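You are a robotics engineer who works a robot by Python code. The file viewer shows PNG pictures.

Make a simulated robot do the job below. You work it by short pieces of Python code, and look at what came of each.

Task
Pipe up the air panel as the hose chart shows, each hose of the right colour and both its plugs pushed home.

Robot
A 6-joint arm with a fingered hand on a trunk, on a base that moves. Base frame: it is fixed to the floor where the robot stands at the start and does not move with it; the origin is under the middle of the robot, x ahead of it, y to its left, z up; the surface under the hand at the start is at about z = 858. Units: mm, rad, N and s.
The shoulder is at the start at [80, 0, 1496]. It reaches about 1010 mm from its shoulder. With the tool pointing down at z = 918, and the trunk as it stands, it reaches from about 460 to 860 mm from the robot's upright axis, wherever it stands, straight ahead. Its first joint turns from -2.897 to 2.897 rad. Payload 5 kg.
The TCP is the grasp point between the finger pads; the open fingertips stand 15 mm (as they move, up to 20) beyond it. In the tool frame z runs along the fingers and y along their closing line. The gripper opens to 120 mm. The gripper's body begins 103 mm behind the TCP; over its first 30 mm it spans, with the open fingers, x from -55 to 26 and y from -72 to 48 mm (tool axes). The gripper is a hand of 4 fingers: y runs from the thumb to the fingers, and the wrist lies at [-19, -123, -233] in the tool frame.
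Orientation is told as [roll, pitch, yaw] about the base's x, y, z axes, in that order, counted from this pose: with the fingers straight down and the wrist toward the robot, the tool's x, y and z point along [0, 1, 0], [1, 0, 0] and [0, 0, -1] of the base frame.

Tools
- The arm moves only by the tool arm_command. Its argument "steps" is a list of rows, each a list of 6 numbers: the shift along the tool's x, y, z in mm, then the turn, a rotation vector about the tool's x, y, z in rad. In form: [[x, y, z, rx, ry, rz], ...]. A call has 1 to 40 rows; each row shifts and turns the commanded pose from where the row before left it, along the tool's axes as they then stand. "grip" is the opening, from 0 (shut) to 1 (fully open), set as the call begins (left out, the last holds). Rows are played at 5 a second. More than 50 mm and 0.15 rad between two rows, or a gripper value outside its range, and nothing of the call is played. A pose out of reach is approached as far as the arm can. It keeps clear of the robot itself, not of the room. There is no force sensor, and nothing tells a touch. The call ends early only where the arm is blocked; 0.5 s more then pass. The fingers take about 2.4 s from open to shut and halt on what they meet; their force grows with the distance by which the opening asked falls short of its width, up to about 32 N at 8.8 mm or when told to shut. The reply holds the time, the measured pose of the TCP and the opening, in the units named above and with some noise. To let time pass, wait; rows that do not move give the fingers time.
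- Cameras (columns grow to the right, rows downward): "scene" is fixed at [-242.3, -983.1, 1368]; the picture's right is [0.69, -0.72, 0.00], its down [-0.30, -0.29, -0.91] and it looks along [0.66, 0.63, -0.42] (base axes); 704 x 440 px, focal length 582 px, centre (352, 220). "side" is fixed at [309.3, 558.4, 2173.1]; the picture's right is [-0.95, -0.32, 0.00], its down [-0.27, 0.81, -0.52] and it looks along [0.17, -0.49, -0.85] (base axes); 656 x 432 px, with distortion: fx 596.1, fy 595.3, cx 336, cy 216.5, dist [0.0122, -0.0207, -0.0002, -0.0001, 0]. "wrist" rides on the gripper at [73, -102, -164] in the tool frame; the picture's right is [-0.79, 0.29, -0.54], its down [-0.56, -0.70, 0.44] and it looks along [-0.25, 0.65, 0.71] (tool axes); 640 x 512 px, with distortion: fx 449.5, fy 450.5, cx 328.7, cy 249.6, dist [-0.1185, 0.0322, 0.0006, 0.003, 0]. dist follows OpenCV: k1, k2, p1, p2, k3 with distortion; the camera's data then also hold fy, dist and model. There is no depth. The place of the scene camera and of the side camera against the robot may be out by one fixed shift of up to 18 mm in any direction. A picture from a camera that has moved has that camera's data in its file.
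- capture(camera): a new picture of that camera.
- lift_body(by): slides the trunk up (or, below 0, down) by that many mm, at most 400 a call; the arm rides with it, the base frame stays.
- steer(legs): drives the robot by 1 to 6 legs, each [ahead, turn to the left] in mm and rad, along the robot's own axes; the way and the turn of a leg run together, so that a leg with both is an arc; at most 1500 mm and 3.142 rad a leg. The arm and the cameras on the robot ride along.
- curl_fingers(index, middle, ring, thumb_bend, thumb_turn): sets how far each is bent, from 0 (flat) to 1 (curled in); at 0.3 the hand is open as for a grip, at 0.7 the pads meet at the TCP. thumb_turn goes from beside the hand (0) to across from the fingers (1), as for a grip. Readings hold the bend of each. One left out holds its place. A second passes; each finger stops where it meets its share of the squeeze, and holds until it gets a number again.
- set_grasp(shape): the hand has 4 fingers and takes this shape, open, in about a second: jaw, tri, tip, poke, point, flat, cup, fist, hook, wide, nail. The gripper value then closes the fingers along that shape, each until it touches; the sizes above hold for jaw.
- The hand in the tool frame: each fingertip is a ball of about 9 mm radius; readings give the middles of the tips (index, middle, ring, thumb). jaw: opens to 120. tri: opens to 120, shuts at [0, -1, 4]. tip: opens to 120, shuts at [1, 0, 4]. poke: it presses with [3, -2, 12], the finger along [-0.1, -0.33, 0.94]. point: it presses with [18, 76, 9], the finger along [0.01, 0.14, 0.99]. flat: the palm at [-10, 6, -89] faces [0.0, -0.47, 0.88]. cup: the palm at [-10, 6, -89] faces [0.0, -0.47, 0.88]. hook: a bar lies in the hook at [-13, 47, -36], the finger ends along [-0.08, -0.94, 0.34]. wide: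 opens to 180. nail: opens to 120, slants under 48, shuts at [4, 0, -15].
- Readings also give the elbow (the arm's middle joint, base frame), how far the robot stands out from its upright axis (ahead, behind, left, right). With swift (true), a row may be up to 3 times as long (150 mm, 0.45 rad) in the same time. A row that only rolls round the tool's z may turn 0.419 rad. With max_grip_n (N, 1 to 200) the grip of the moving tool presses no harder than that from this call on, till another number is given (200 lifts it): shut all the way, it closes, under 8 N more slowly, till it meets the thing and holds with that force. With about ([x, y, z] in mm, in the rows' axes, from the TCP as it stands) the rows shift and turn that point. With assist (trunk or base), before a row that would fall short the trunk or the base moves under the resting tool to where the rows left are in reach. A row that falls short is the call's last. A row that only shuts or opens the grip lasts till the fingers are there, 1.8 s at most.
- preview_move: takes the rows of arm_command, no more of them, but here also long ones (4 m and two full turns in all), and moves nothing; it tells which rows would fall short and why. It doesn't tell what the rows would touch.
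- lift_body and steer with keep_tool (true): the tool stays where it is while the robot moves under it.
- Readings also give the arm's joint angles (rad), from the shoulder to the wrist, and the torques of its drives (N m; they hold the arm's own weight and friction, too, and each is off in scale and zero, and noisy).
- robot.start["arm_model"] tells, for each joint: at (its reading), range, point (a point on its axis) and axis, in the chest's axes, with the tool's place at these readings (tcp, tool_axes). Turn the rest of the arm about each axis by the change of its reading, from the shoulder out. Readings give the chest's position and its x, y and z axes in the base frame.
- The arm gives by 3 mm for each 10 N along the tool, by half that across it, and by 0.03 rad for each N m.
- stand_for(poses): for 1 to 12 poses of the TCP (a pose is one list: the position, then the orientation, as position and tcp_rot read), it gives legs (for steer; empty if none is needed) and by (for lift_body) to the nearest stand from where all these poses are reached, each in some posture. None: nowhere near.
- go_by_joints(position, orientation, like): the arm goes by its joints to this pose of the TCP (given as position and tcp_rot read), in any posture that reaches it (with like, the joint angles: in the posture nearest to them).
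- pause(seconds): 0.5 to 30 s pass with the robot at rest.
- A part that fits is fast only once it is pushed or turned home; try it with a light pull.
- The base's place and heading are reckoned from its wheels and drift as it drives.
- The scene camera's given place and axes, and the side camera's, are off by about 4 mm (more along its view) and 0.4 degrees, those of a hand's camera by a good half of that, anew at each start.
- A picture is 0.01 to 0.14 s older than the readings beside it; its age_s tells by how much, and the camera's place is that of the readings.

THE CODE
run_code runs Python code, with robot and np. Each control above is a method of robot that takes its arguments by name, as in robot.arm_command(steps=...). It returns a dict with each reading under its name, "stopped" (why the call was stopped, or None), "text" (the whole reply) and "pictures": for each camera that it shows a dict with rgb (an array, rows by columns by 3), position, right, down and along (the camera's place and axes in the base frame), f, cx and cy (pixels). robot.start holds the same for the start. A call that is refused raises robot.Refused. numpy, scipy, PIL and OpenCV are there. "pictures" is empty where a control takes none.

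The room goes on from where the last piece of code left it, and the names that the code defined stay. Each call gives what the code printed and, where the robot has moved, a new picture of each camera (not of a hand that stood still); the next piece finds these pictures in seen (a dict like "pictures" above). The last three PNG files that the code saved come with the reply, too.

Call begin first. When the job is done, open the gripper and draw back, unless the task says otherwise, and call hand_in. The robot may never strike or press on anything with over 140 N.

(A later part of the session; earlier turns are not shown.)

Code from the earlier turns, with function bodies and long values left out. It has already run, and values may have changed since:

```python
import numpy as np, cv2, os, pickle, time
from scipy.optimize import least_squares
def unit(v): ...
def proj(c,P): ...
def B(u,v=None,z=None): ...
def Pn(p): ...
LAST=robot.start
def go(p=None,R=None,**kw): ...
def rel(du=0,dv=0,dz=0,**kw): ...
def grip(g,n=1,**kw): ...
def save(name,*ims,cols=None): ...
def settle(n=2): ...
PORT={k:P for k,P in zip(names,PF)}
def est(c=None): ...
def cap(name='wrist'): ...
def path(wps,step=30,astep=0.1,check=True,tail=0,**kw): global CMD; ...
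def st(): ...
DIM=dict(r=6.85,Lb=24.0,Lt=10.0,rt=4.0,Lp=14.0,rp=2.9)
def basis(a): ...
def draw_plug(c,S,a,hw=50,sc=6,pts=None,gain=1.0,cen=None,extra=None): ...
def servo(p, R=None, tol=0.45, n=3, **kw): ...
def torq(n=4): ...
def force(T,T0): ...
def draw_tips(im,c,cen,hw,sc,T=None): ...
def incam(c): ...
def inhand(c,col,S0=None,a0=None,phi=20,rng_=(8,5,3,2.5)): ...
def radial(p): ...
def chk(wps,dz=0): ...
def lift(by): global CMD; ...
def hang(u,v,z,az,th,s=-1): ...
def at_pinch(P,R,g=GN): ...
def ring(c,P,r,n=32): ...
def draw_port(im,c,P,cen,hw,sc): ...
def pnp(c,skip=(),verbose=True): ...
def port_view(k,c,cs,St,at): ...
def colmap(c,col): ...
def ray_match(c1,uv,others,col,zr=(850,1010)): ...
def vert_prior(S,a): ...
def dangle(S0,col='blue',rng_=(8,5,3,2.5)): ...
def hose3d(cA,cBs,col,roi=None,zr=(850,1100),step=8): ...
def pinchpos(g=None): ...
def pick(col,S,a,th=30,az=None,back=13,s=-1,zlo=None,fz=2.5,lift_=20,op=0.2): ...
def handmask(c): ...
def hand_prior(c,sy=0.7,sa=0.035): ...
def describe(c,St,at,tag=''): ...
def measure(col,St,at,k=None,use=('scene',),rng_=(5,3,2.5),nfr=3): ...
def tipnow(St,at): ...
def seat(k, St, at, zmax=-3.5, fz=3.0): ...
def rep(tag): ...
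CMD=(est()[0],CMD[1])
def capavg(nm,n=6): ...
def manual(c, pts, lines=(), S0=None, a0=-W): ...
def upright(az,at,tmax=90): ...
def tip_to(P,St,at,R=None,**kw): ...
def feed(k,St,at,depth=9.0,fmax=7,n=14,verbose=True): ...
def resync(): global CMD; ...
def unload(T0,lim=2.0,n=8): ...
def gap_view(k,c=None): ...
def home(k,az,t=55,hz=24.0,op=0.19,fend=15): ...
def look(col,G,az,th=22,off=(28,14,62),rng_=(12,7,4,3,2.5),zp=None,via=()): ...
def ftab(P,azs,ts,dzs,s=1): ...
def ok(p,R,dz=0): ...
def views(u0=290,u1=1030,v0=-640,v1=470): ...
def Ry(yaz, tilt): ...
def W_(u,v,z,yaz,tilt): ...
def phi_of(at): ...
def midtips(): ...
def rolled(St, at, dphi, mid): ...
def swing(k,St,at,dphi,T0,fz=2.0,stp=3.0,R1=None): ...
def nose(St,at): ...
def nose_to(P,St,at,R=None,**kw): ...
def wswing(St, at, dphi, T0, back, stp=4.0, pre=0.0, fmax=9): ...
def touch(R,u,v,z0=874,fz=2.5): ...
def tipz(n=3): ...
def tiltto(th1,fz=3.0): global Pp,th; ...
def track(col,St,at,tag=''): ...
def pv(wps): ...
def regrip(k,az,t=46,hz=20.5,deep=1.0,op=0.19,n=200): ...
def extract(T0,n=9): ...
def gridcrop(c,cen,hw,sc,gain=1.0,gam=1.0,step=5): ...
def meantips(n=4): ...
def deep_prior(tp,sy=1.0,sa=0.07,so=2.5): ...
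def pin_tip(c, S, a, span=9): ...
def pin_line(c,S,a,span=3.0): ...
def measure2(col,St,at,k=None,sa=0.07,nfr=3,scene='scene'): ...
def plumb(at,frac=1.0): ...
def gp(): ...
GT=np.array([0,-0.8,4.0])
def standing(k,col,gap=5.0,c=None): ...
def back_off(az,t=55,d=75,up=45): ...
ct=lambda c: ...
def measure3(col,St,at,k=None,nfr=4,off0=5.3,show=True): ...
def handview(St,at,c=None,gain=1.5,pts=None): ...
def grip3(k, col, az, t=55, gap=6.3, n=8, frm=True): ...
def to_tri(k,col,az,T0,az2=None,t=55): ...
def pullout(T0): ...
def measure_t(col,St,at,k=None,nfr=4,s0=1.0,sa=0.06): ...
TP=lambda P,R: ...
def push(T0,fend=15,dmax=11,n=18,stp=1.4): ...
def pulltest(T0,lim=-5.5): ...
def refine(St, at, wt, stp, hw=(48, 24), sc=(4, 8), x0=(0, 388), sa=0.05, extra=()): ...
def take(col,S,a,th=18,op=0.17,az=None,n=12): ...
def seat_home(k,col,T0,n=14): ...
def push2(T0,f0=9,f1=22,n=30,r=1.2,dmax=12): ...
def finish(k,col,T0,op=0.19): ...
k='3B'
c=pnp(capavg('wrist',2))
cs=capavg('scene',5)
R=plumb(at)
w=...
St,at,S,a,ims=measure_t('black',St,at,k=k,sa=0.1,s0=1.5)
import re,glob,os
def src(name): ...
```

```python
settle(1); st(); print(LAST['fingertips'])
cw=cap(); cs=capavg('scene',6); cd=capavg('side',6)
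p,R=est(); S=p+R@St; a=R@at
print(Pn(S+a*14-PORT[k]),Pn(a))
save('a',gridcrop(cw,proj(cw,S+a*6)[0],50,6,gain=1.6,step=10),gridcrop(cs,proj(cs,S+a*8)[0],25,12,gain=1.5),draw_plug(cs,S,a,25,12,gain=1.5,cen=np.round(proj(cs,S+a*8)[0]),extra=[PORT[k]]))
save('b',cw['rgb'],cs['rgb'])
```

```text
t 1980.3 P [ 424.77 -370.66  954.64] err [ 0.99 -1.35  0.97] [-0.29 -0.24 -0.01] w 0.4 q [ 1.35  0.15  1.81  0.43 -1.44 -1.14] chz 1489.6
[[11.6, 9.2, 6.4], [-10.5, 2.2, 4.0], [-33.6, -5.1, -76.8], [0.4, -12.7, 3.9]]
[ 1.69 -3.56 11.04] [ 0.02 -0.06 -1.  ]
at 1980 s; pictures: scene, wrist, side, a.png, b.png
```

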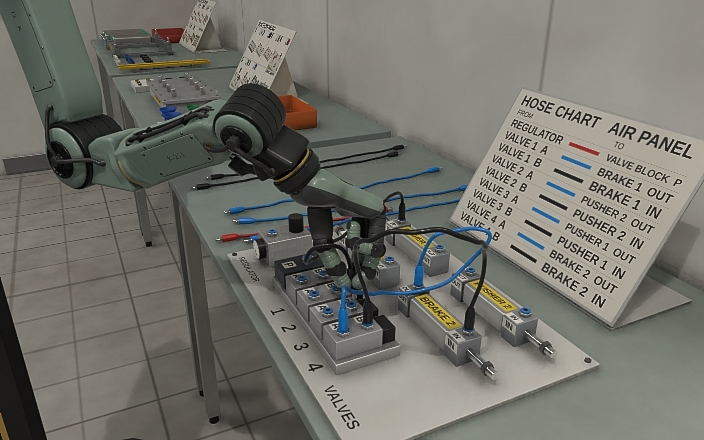

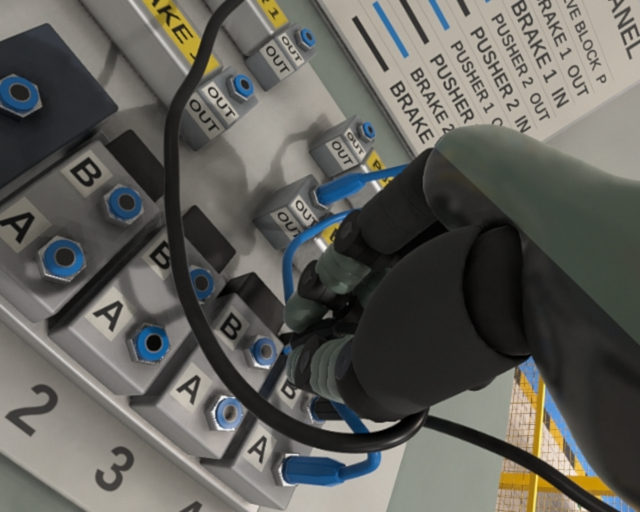

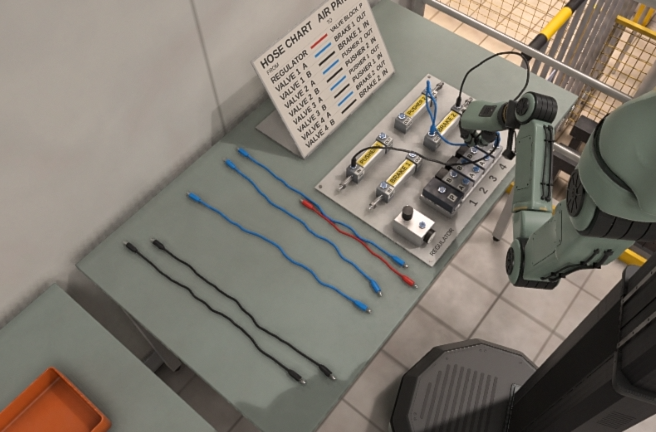

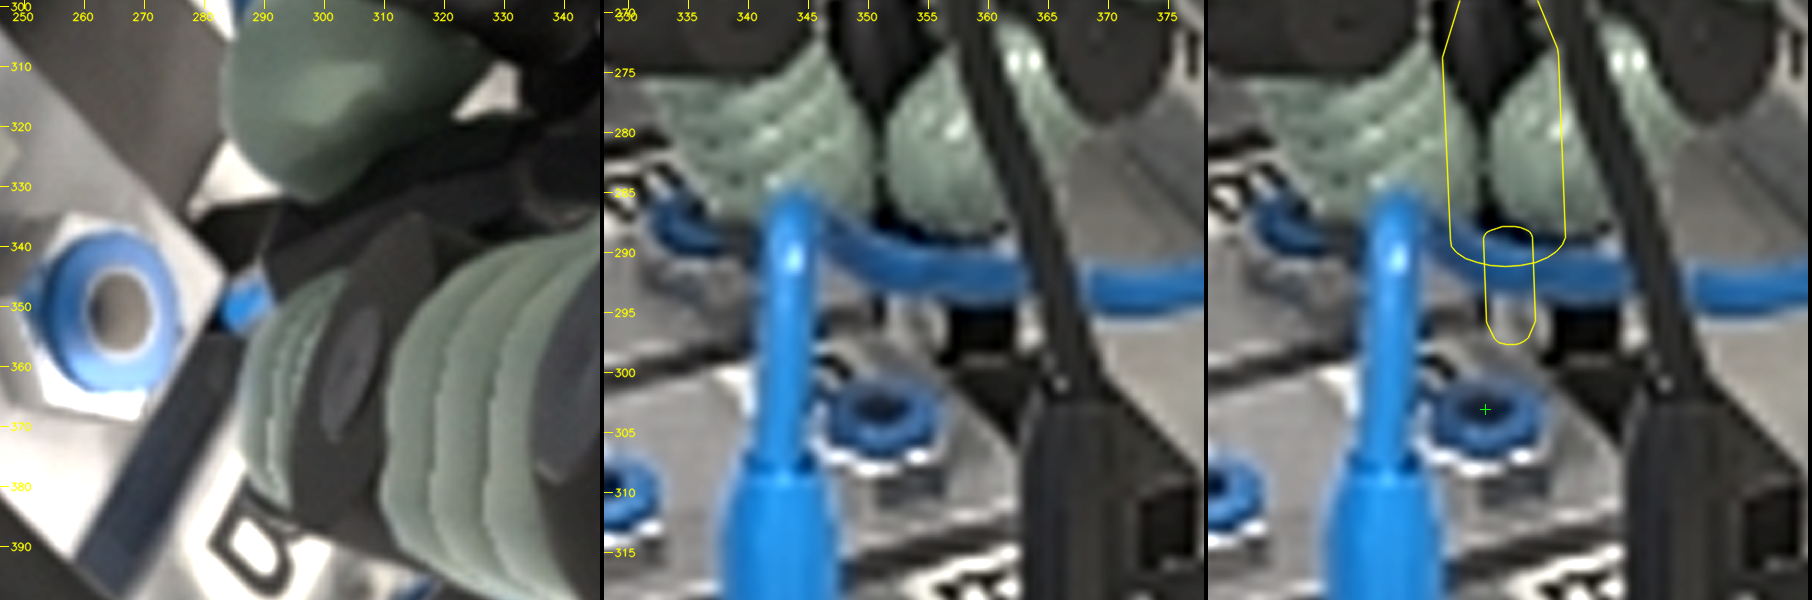

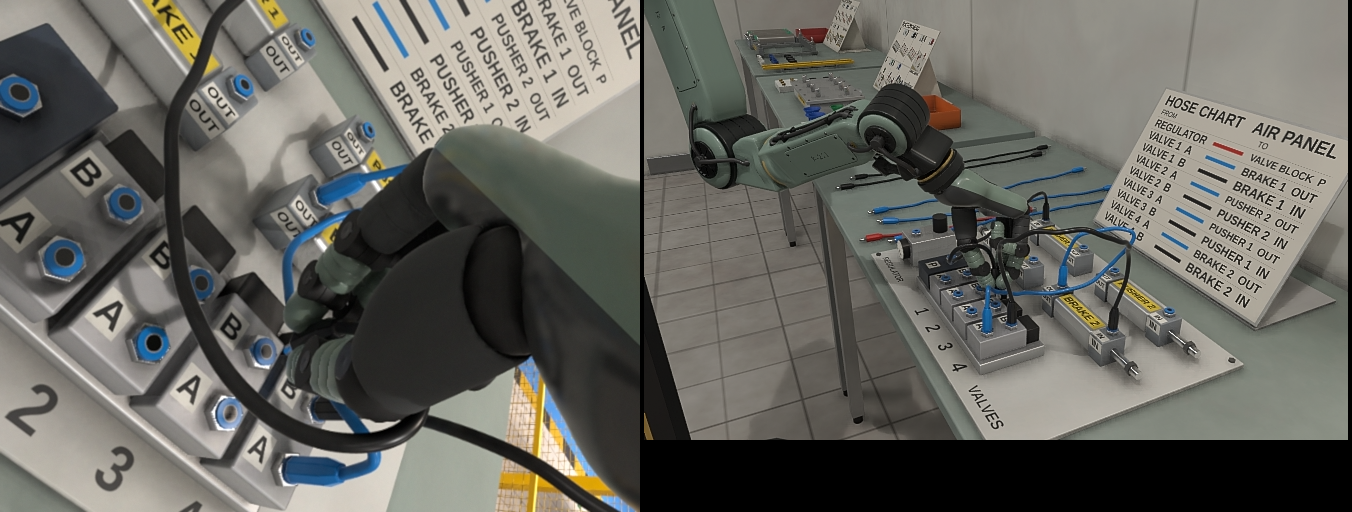

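```python
print(St,at)
T=np.array(LAST['fingertips'])[[0,1,3]]
def dist_axis(St,at,T): 
    d=T-St; return np.linalg.norm(d-np.outer(d@at,at),axis=1).round(1),(d@at).round(1)
print(dist_axis(St,at,T), St+at*((4.8-St[2])/at[2]))
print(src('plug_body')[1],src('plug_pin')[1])
cwa=capavg('wrist',4)
cen=proj(cw,S+a*6)[0]
im=draw_plug(cwa,S,a,40,8,cen=np.round(cen),gain=2.2); 
save('a',gridcrop(cwa,cen,40,8,gain=1.3,gam=0.6,step=10),im,gridcrop(cs,(353,296),14,22,gain=1.6,step=2))
```

```text
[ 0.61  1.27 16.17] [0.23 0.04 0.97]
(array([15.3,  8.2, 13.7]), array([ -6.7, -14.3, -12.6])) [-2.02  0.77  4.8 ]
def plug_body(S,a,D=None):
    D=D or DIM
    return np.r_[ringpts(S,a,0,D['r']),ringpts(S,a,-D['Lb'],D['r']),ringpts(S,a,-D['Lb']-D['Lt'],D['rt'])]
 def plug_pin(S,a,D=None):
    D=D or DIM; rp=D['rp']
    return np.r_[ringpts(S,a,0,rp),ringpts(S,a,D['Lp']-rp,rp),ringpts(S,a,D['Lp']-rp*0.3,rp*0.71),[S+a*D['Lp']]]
at 1980 s; pictures: a.png
```

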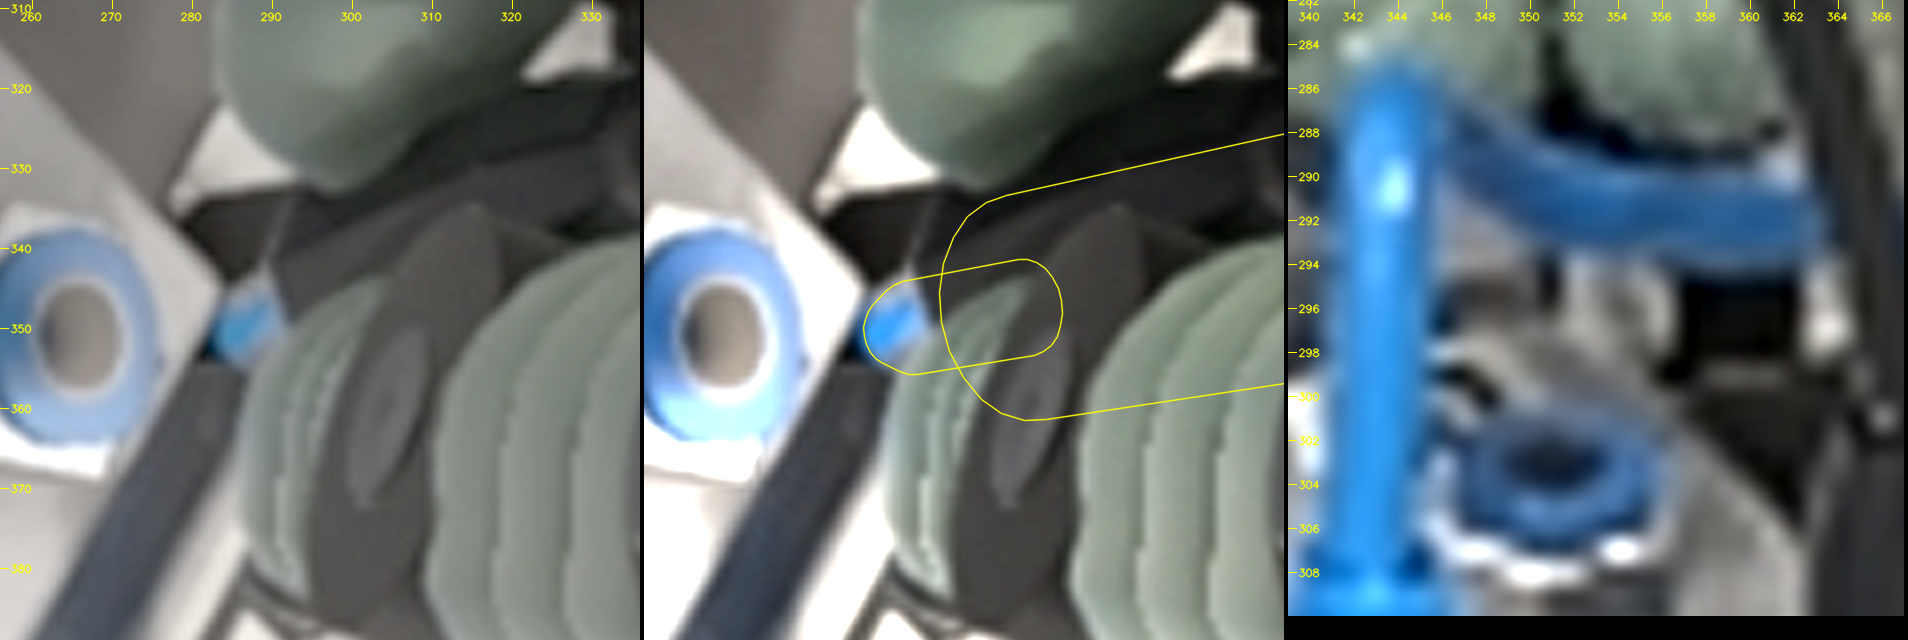

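```python
rel(dv=7,check=False,tail=2); 
cw2=capavg('wrist',3); cs2=capavg('scene',5); print(LAST['fingertips'])
save('a',gridcrop(cw2,cen,40,8,gain=1.3,gam=0.7,step=10),gridcrop(cs2,(351,294),14,22,gain=1.6,step=2))
```

```text
[[11.6, 9.2, 6.4], [-10.5, 2.2, 4.0], [-33.6, -5.1, -76.8], [0.4, -12.7, 3.9]]
at 1983 s; pictures: scene, wrist, side, a.png
```

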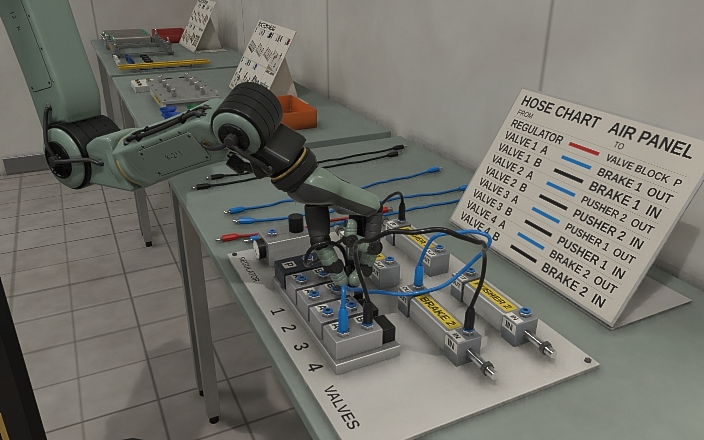

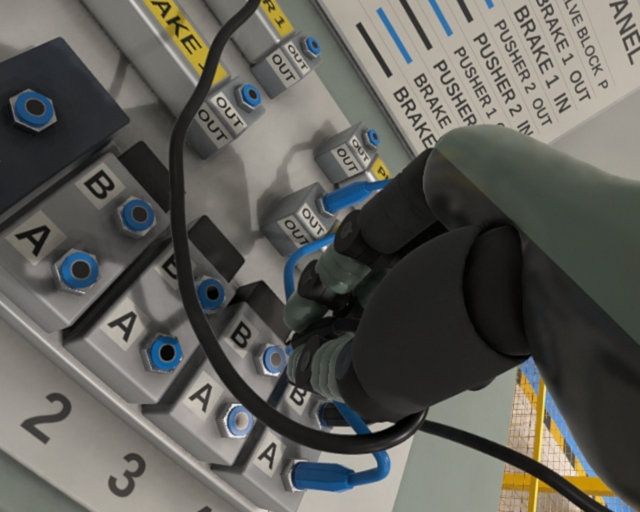

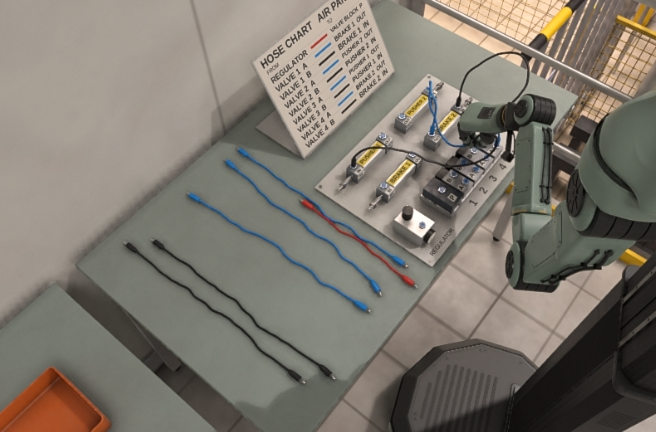

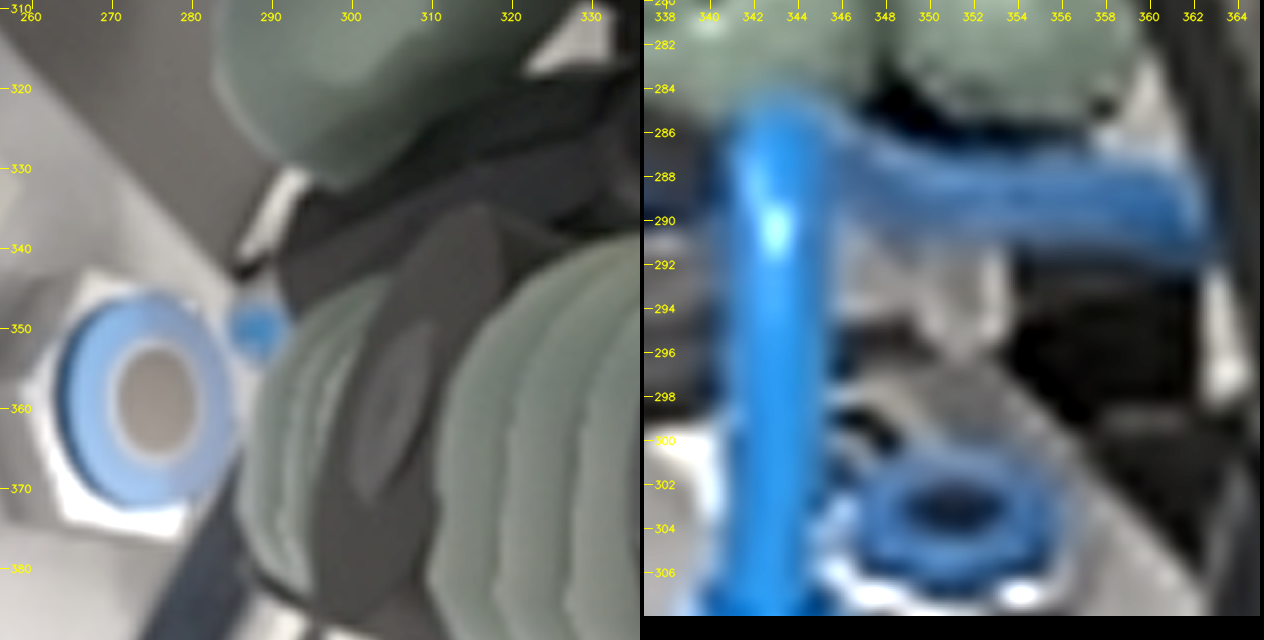

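```python
open('lib40.py','w').write('''
def refine2(St,at,uw,us,sa=0.05,sx=1.5):
    c=pnp(cap(),verbose=False); cs=cap('scene'); p,R=c['est']; S,a=p+R@St,R@at; e1,e2=basis(a); G0=S-a*12.5
    def tipuv(cm,S_,a_):
        N=proj(cm,S_+a_*12.3)[0]; d=unit(proj(cm,S_+a_*15)[0]-N); return N+d*2.9*cm['f']/((S_-cm['position'])@cm['along'])
    def un(x): a_=unit(a+e1*x[3]+e2*x[4]); return G0+x[:3]+a_*12.5,a_
    def res(x):
        S_,a_=un(x); return np.r_[(tipuv(c,S_,a_)-uw)/0.8,(tipuv(cs,S_,a_)-us)/0.4,x[:3]/sx,x[3:]/sa]
    s=least_squares(res,np.zeros(5)); S2,a2=un(s.x); print('refine res',s.fun[:4].round(1),'tip moved',Pn(S2+a2*14-S-a*14),'axis',Pn(a2))
    return R.T@(S2-p),R.T@a2
''')
exec(open('lib40.py').read())
St,at=refine2(St,at,(283,351),(351.5,296.3))
print(Pn(tipnow(St,at)-PORT[k]),dist_axis(St,at,T))
tip_to(PORT[k]+[0,0,4.5],St,at,plumb(at,.7),check=False,step=4,tail=2)
print(Pn(tipnow(St,at)-PORT[k]))
cw2=capavg('wrist',3); cs2=capavg('scene',5); print(LAST['fingertips'])
p,R=est(); S=p+R@St; a=R@at
save('a',gridcrop(cw2,cen,40,8,gain=1.3,gam=0.7,step=10),gridcrop(cs2,(351,296),14,22,gain=1.6,step=2),draw_plug(cs2,S,a,14,22,gain=1.6,cen=(351,296),extra=[PORT[k]]))
```

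```text
refine res [ 0.2 -0.2 -0.5  0. ] tip moved [ 1.04 -1.25 -0.61] axis [ 0.04 -0.08 -1.  ]
[ 2.45  2.89 10.88] (array([15.7,  7.5, 14.3]), array([ -7.6, -14.8, -13.6]))
[-0.57  0.83  4.63]
[[11.6, 9.2, 6.4], [-12.1, 2.1, 3.1], [-33.6, -5.1, -76.8], [-0.6, -12.0, 4.5]]
at 1988 s; pictures: scene, wrist, side, a.png
```

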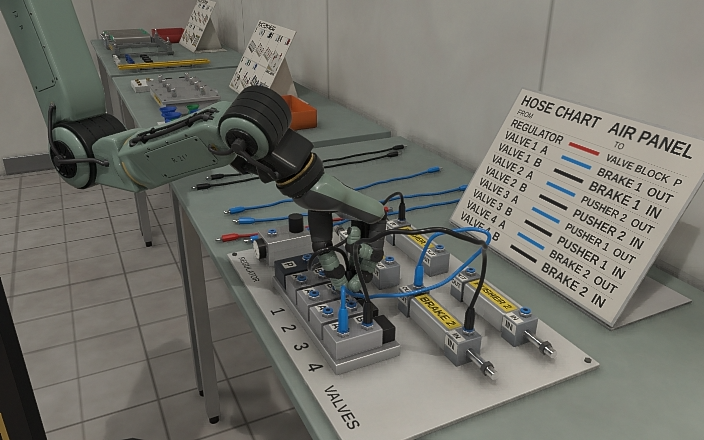

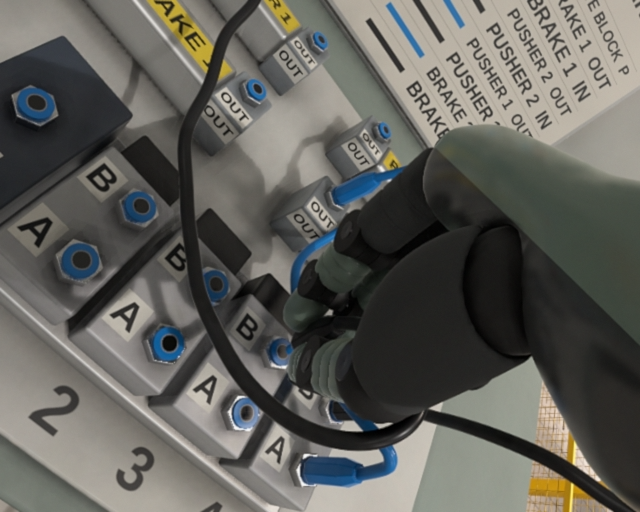

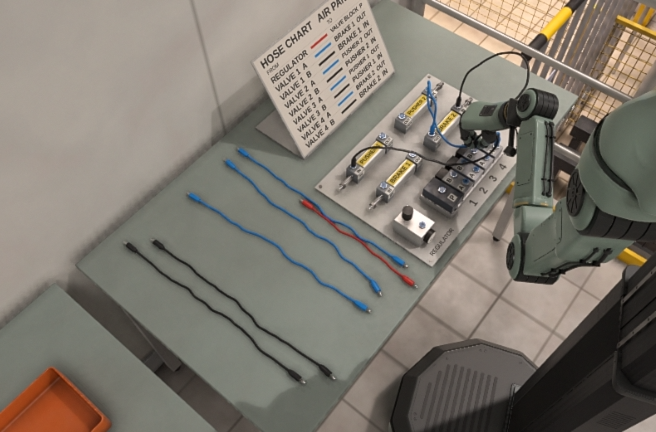

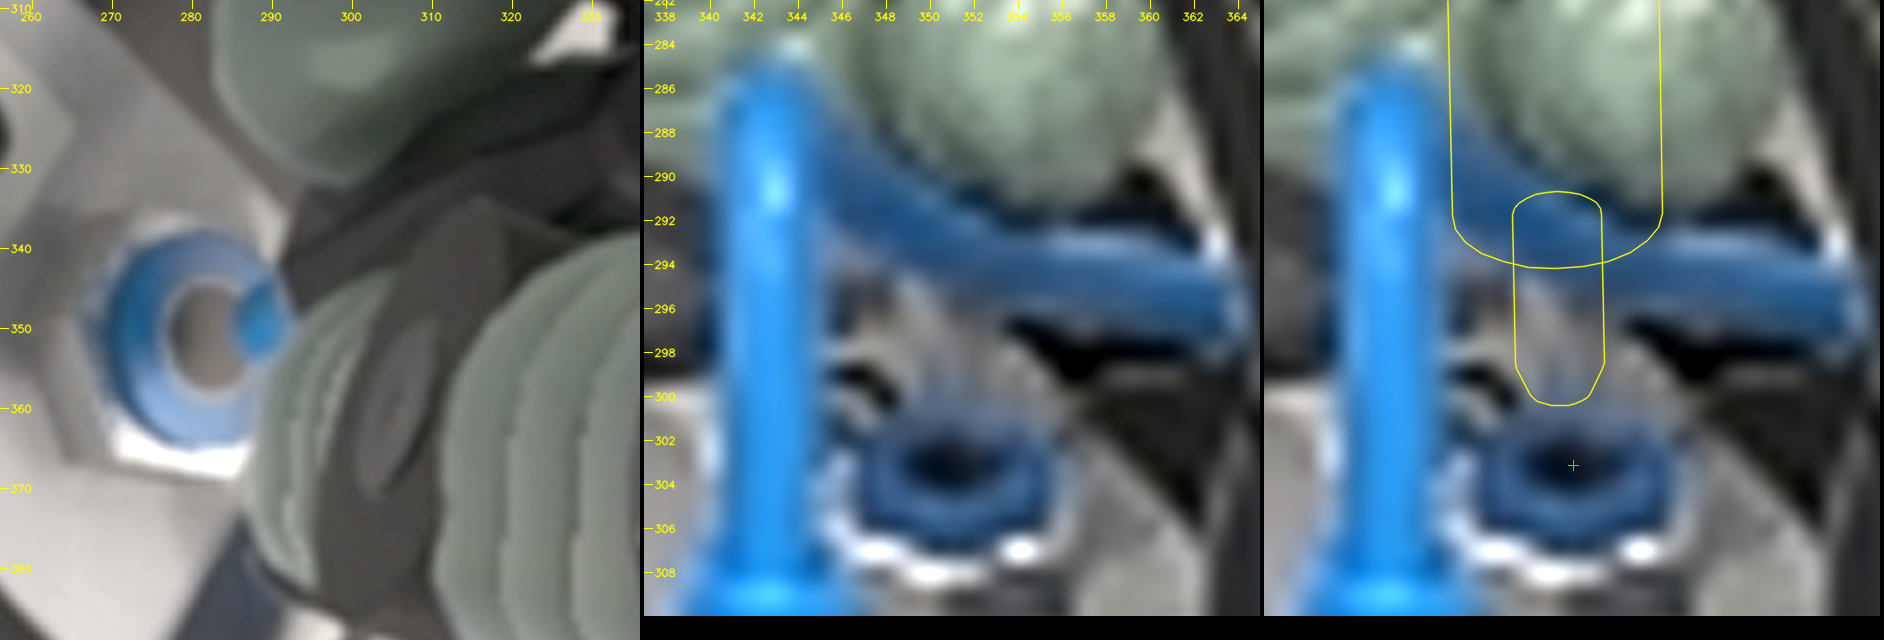

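```python
z,f,T0=feed(k,St,at,depth=7.5,fmax=6)
cw2=capavg('wrist',2); cs2=capavg('scene',4); print(LAST['fingertips'])
p,R=est(); S=p+R@St; a=R@at
save('a',gridcrop(cw2,cen,40,8,gain=1.3,gam=0.7,step=10),gridcrop(cs2,(351,296),14,22,gain=1.6,step=2),draw_plug(cs2,S,a,14,22,gain=1.6,cen=(351,296),extra=[PORT[k]]))
```

```text
feed z:F 3.5:0.7 1.3:0.2 -0.4:-0.1 -1.1:0.4 -2.5:0.9 -2.8:2.2 -3.7:3.7 -4.0:6.2 last F [-0.3   1.1   6.22] xy [ 0.47 -0.62]
[[11.6, 9.2, 6.4], [-12.1, 0.8, 3.6], [-34.0, -5.0, -77.4], [0.2, -10.9, 4.4]]
at 2002 s; pictures: scene, wrist, side, a.png
```

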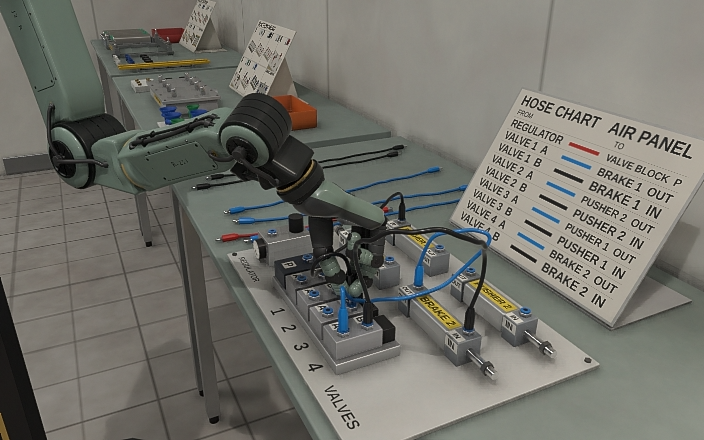

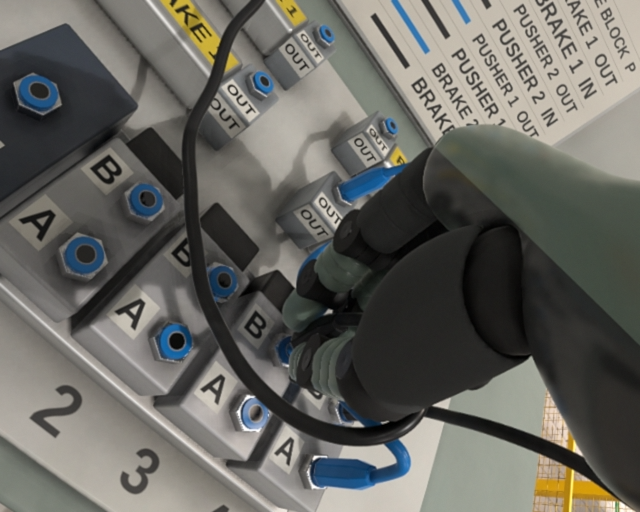

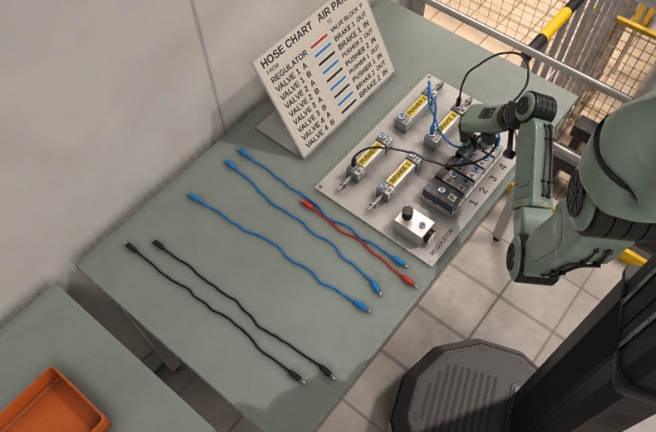

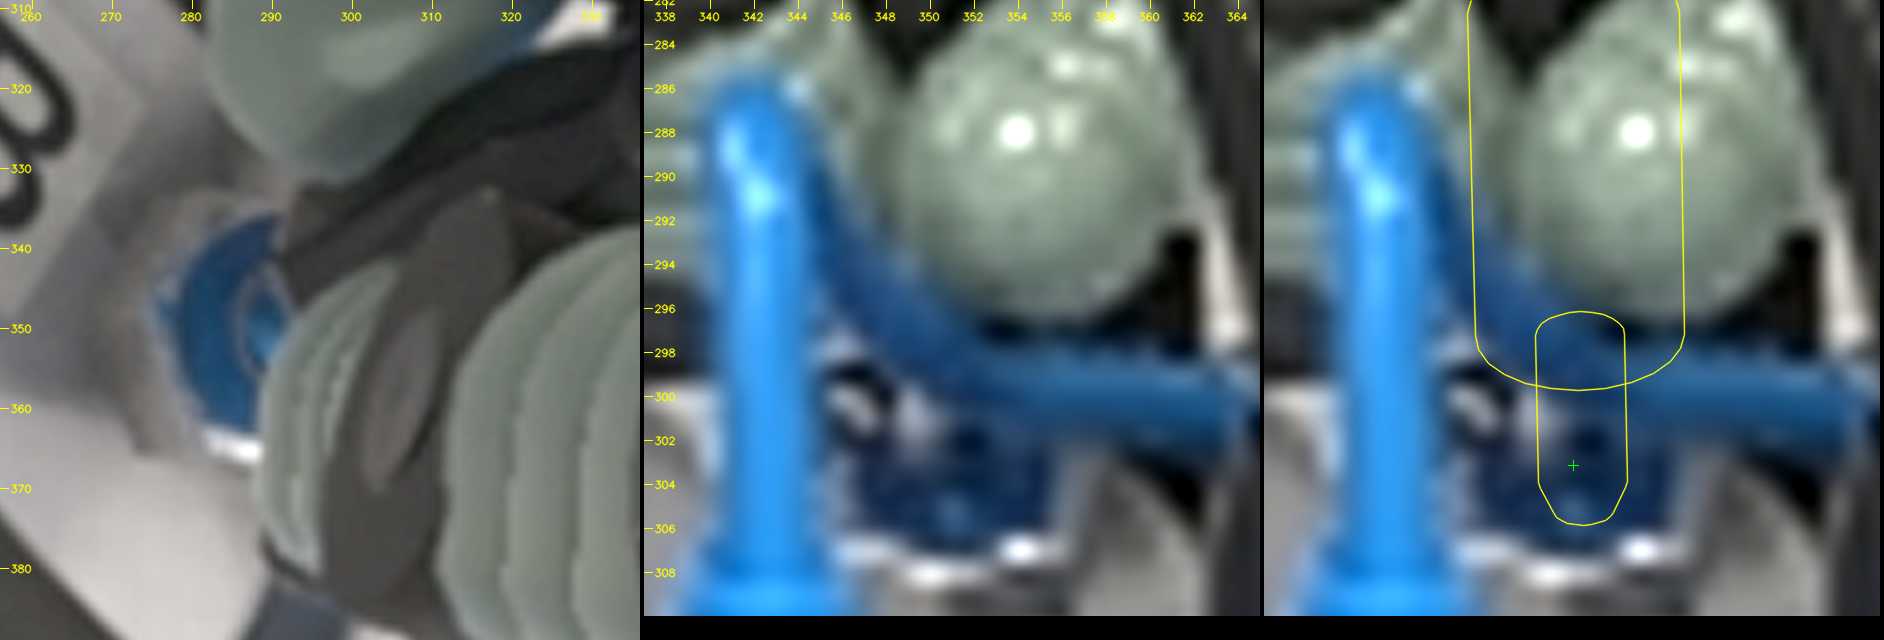

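```python
def circ(T):
    A=2*(T[1:]-T[0]); b=(T[1:]**2).sum(1)-(T[0]**2).sum(); n=unit(np.cross(T[1]-T[0],T[2]-T[0]))
    c=np.linalg.solve(np.vstack([A,n]),np.r_[b,n@T[0]]); return c,np.linalg.norm(T[0]-c)
T=np.array(LAST['fingertips'])[[0,1,3]]; cc,rr=circ(T); print(cc,rr)
p,R=est(); mouth=R.T@(PORT[k]-p); print('mouth in tool',mouth,'model',St+at*10,at)
a2=unit(mouth-cc); print(a2,Pn(R@a2))
```

```text
[0.78 2.09 4.99] 13.020389634097015
mouth in tool [ 2.39  2.21 26.74] model [ 1.84  2.57 26.83] [0.2  0.06 0.98]
[0.07 0.01 1.  ] [-0.03 -0.16 -0.99]
at 2002 s; pictures: none, as the robot has not moved
```

```python
at=a2; St=mouth-at*10
rel(dz=1.8,check=False)
R2=plumb(at,1.0); p2=CMD[0]+CMD[1]@mouth-R2@mouth
go(p2,R2,astep=0.03,check=True,tail=1)
f=force(torq(3),T0); print(f,Pn(tipnow(St,at)-PORT[k]),LAST['fingertips'])
log=[]
for i in range(8):
    go(CMD[0]+B(0,0,-1.3),check=False); f=force(torq(2),T0); z=(tipnow(St,at)-PORT[k])[2]; log.append('%.1f:%s'%(z,f.round(1)))
    if f[2]>6.5: break
print(log)
cw2=capavg('wrist',2); cs2=capavg('scene',4); print(LAST['fingertips'])
p,R=est(); S=p+R@St; a=R@at
save('a',gridcrop(cw2,cen,40,8,gain=1.3,gam=0.7,step=10),gridcrop(cs2,(351,296),14,22,gain=1.6,step=2),draw_plug(cs2,S,a,14,22,gain=1.6,cen=(351,296),extra=[PORT[k]]))
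```

```text
[ 0.26 -0.36  1.98] [ 0.27  0.5  -4.13] [[11.6, 9.2, 6.4], [-12.1, 0.8, 3.6], [-34.0, -5.0, -77.4], [0.2, -10.9, 4.4]]
['-5.2:[ 0.3 -0.3  2.3]', '-6.4:[-0.1 -0.2  3.5]', '-7.8:[-0.5 -0.3  3.5]', '-7.9:[ 0.8 -0.4  5.1]', '-8.5:[ 0.1 -0.3  5.8]', '-8.9:[ 0.1 -0.1  7. ]']
[[11.6, 9.2, 6.4], [-12.1, 0.0, 2.9], [-34.0, -5.0, -77.4], [0.2, -10.9, 4.4]]
at 2011 s; pictures: scene, wrist, side, a.png
```

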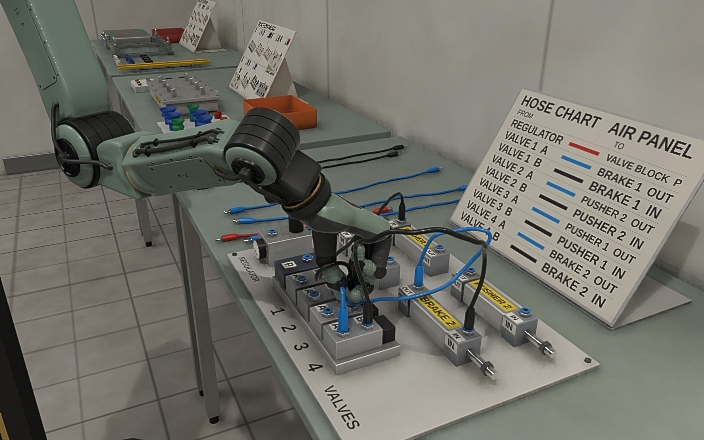

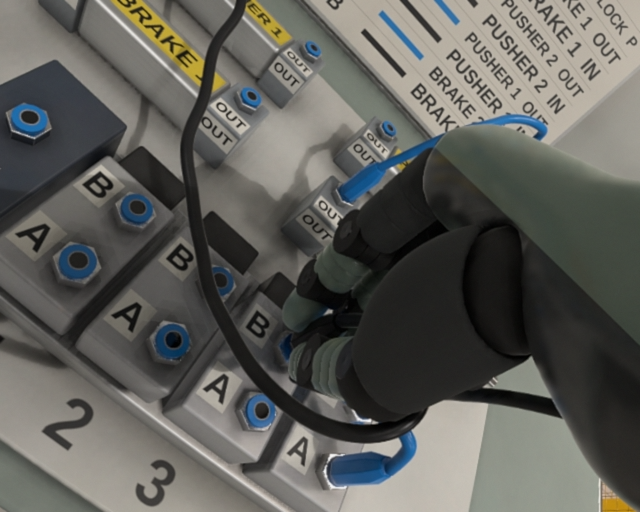

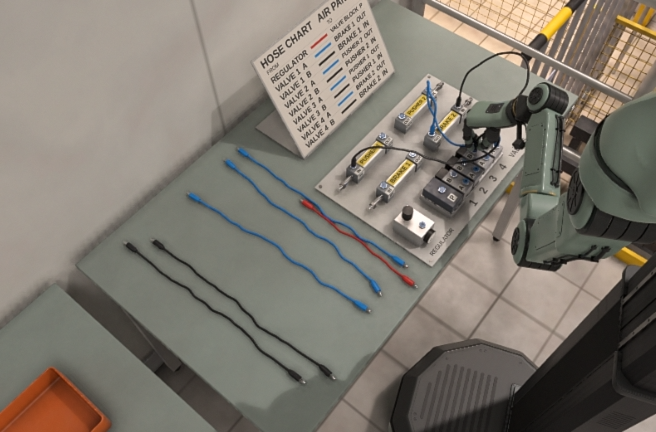

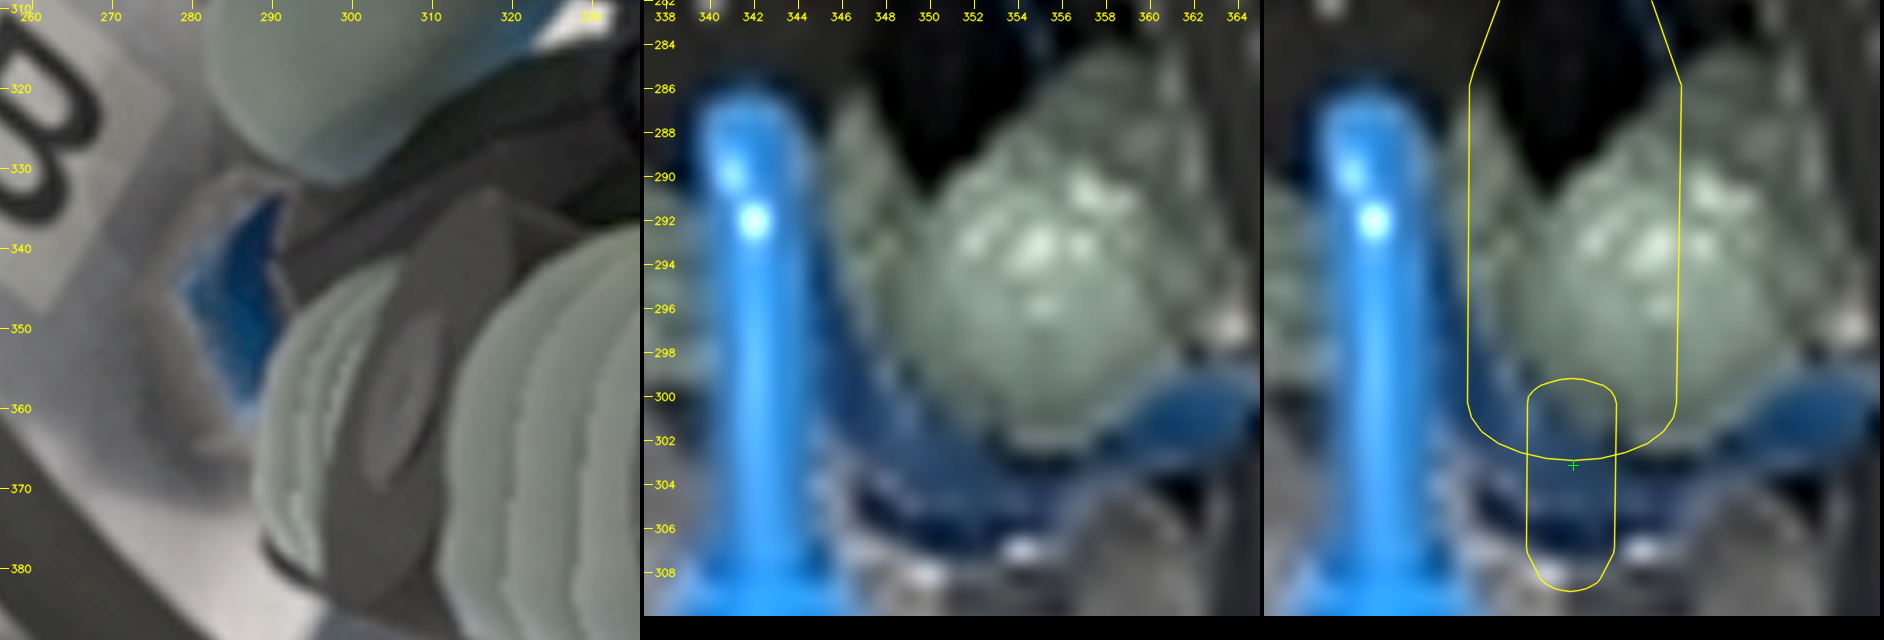

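```python
unload(T0); grip(0.16,max_grip_n=200); settle(1); resync()
c0=capavg('scene',3)
rel(dz=9,step=3,check=False,tail=1)
cw2=capavg('wrist',2); cs2=capavg('scene',4); print(LAST['fingertips'])
S,a,im=standing(k,'black',6.0)
save('a',gridcrop(cw2,cen,50,6,gain=1.3,gam=0.7,step=10),gridcrop(c0,(351,292),22,13,gain=1.6,step=5),gridcrop(cs2,(351,292),22,13,gain=1.6,step=5)); save('b',im)
```

```text
[[10.7, 17.8, 4.4], [-12.1, 18.5, 4.4], [-33.1, -9.4, -65.7], [1.3, -20.3, 3.6]]
standing 3B gap 6.2 lean [0.07 0.06] n 57 rms 0.62
at 2017 s; pictures: scene, wrist, side, a.png, b.png
```

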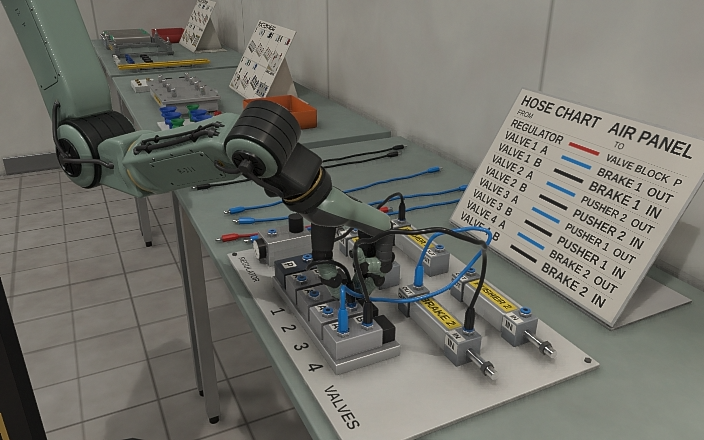

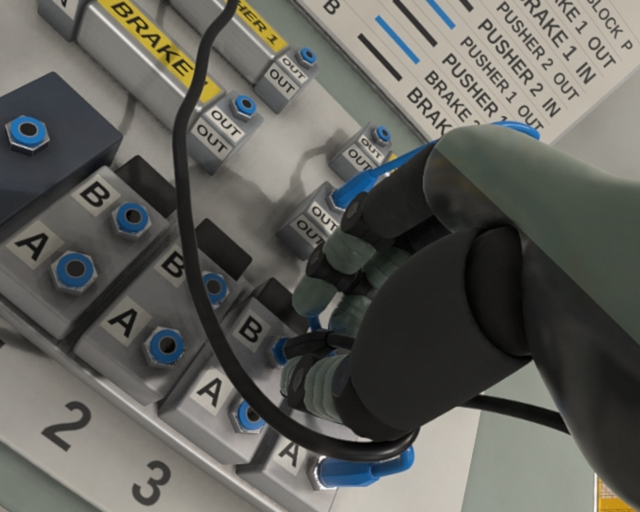

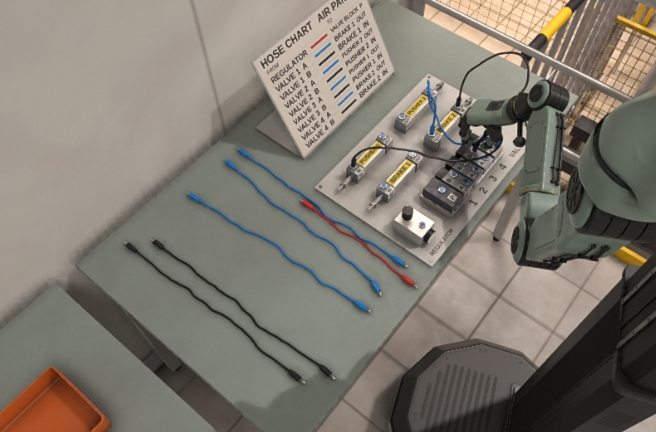

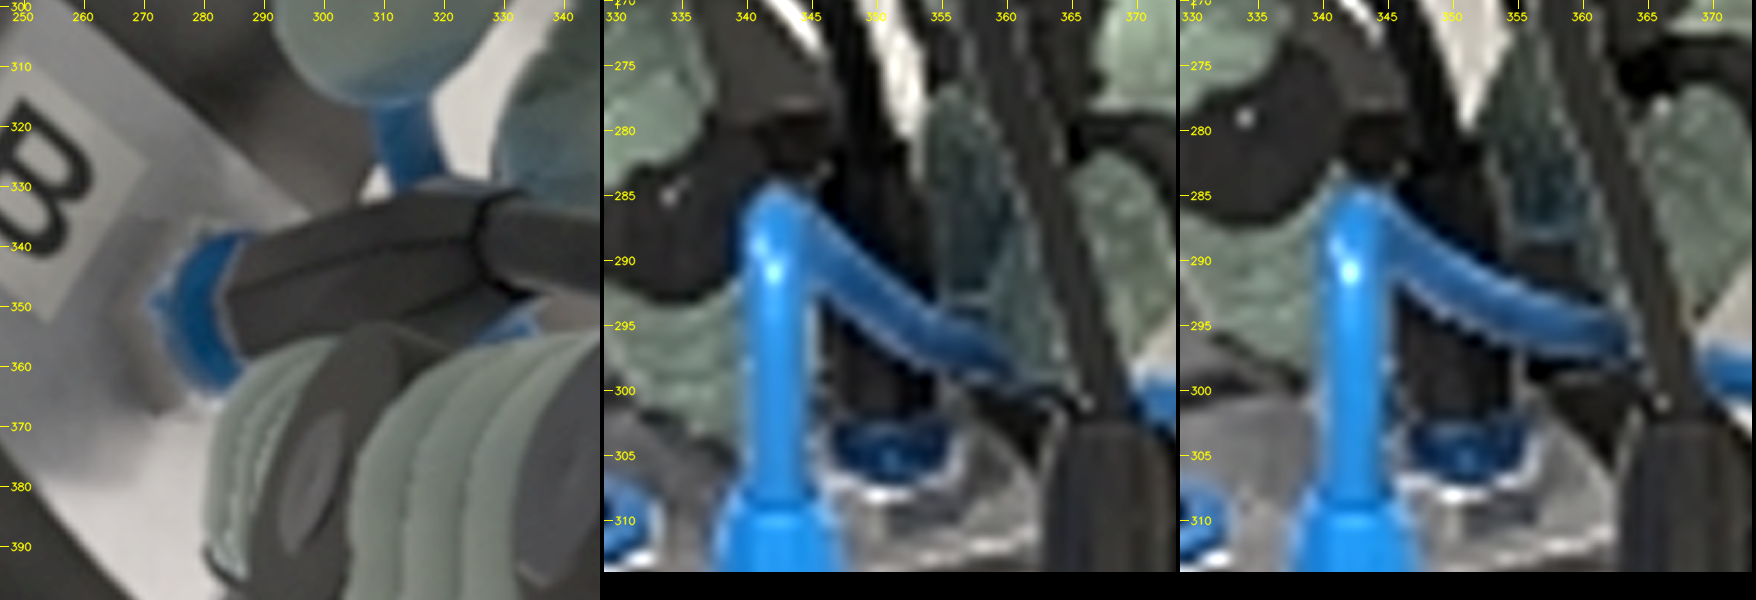

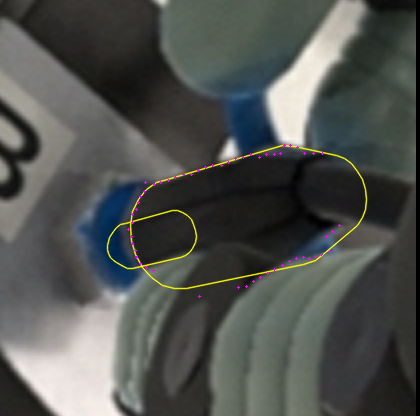

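```python
print(GT, DIM)
P=S-a*16; R=CMD[1]
print(servo(P-R@GT,R,step=3,check=False))
T0=torq(4); grip(0,max_grip_n=12); settle(2); print(LAST['gripper_width'],LAST['fingertips'],force(torq(3),T0))
cs2=capavg('scene',3); cw2=cap()
save('a',gridcrop(cw2,cen,50,6,gain=1.3,gam=0.7,step=10),gridcrop(cs2,(351,292),22,13,gain=1.6,step=5))
```

```text
[ 0.  -0.8  4. ] {'r': 6.8, 'Lb': 24.0, 'Lt': 8.0, 'rt': 4.3, 'Lp': 14.0, 'rp': 2.9}
[-0.45 -0.3   0.04]
0.9 [[11.7, 9.5, 5.4], [-10.7, 4.1, 5.6], [-32.2, -6.8, -76.2], [0.4, -14.8, 4.1]] [1.06 0.07 0.13]
at 2025 s; pictures: scene, wrist, side, a.png
```

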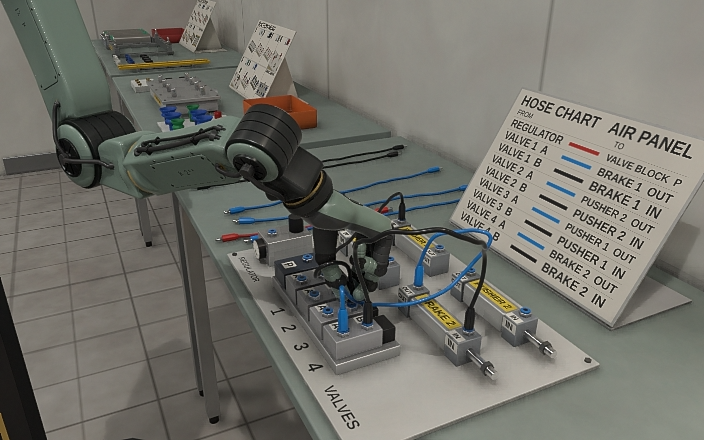

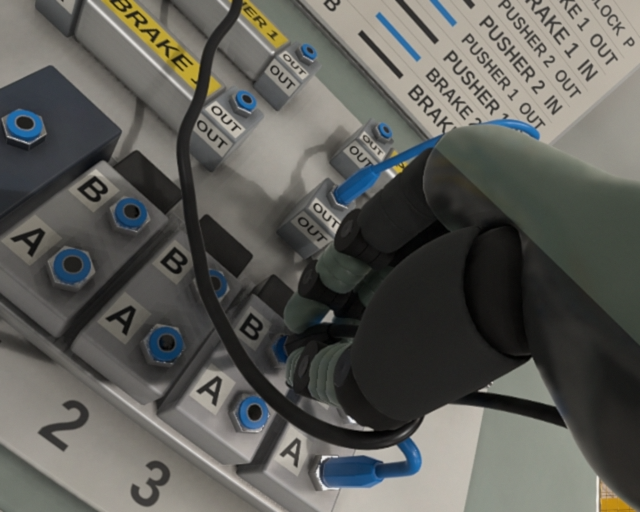

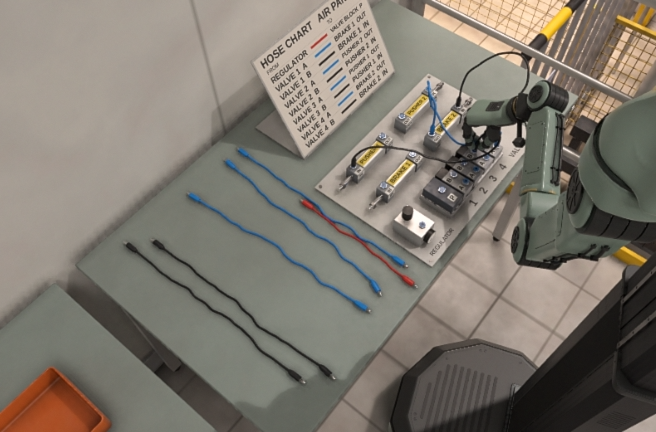

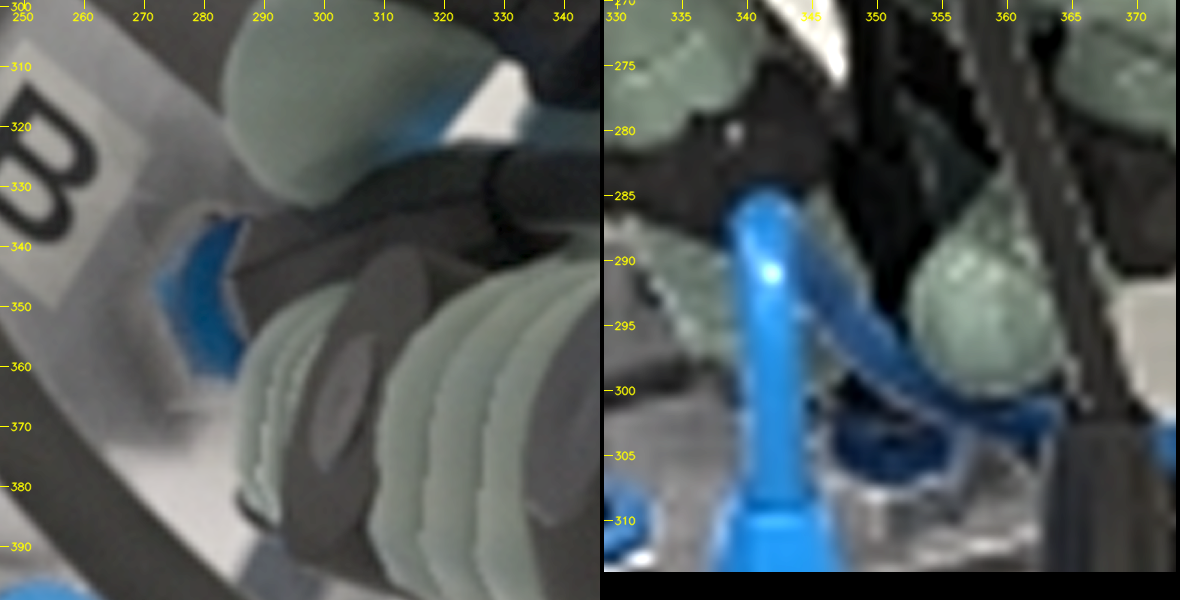

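```python
grip(0,max_grip_n=14); ck=push2(T0); print(ck,LAST['fingertips'])
unload(T0); ims=finish(k,'black',T0,op=0.17); save('a',*ims,gridcrop(capavg('scene',3),(351,292),22,10,gain=1.6,step=5))
```

```text
push travel:F 1.6:2.3 2.2:5.5 3.5:6.9 3.5:7.3 4.2:8.7 4.6:10.1 4.3:10.2 3.7:9.6 5.5:10.1 5.8:11.1 6.0:12.1 7.1:12.9 7.5:12.2 8.0:13.3 9.3:14.5 9.7:17.1 F [ 0.96  2.11 17.07]
False [[13.9, 6.9, 5.0], [-12.6, 3.4, 4.3], [-33.3, -5.4, -77.8], [-2.8, -11.3, 3.1]]
pull F -1.2 rise 4.2
at 2058 s; pictures: scene, wrist, side, a.png
```

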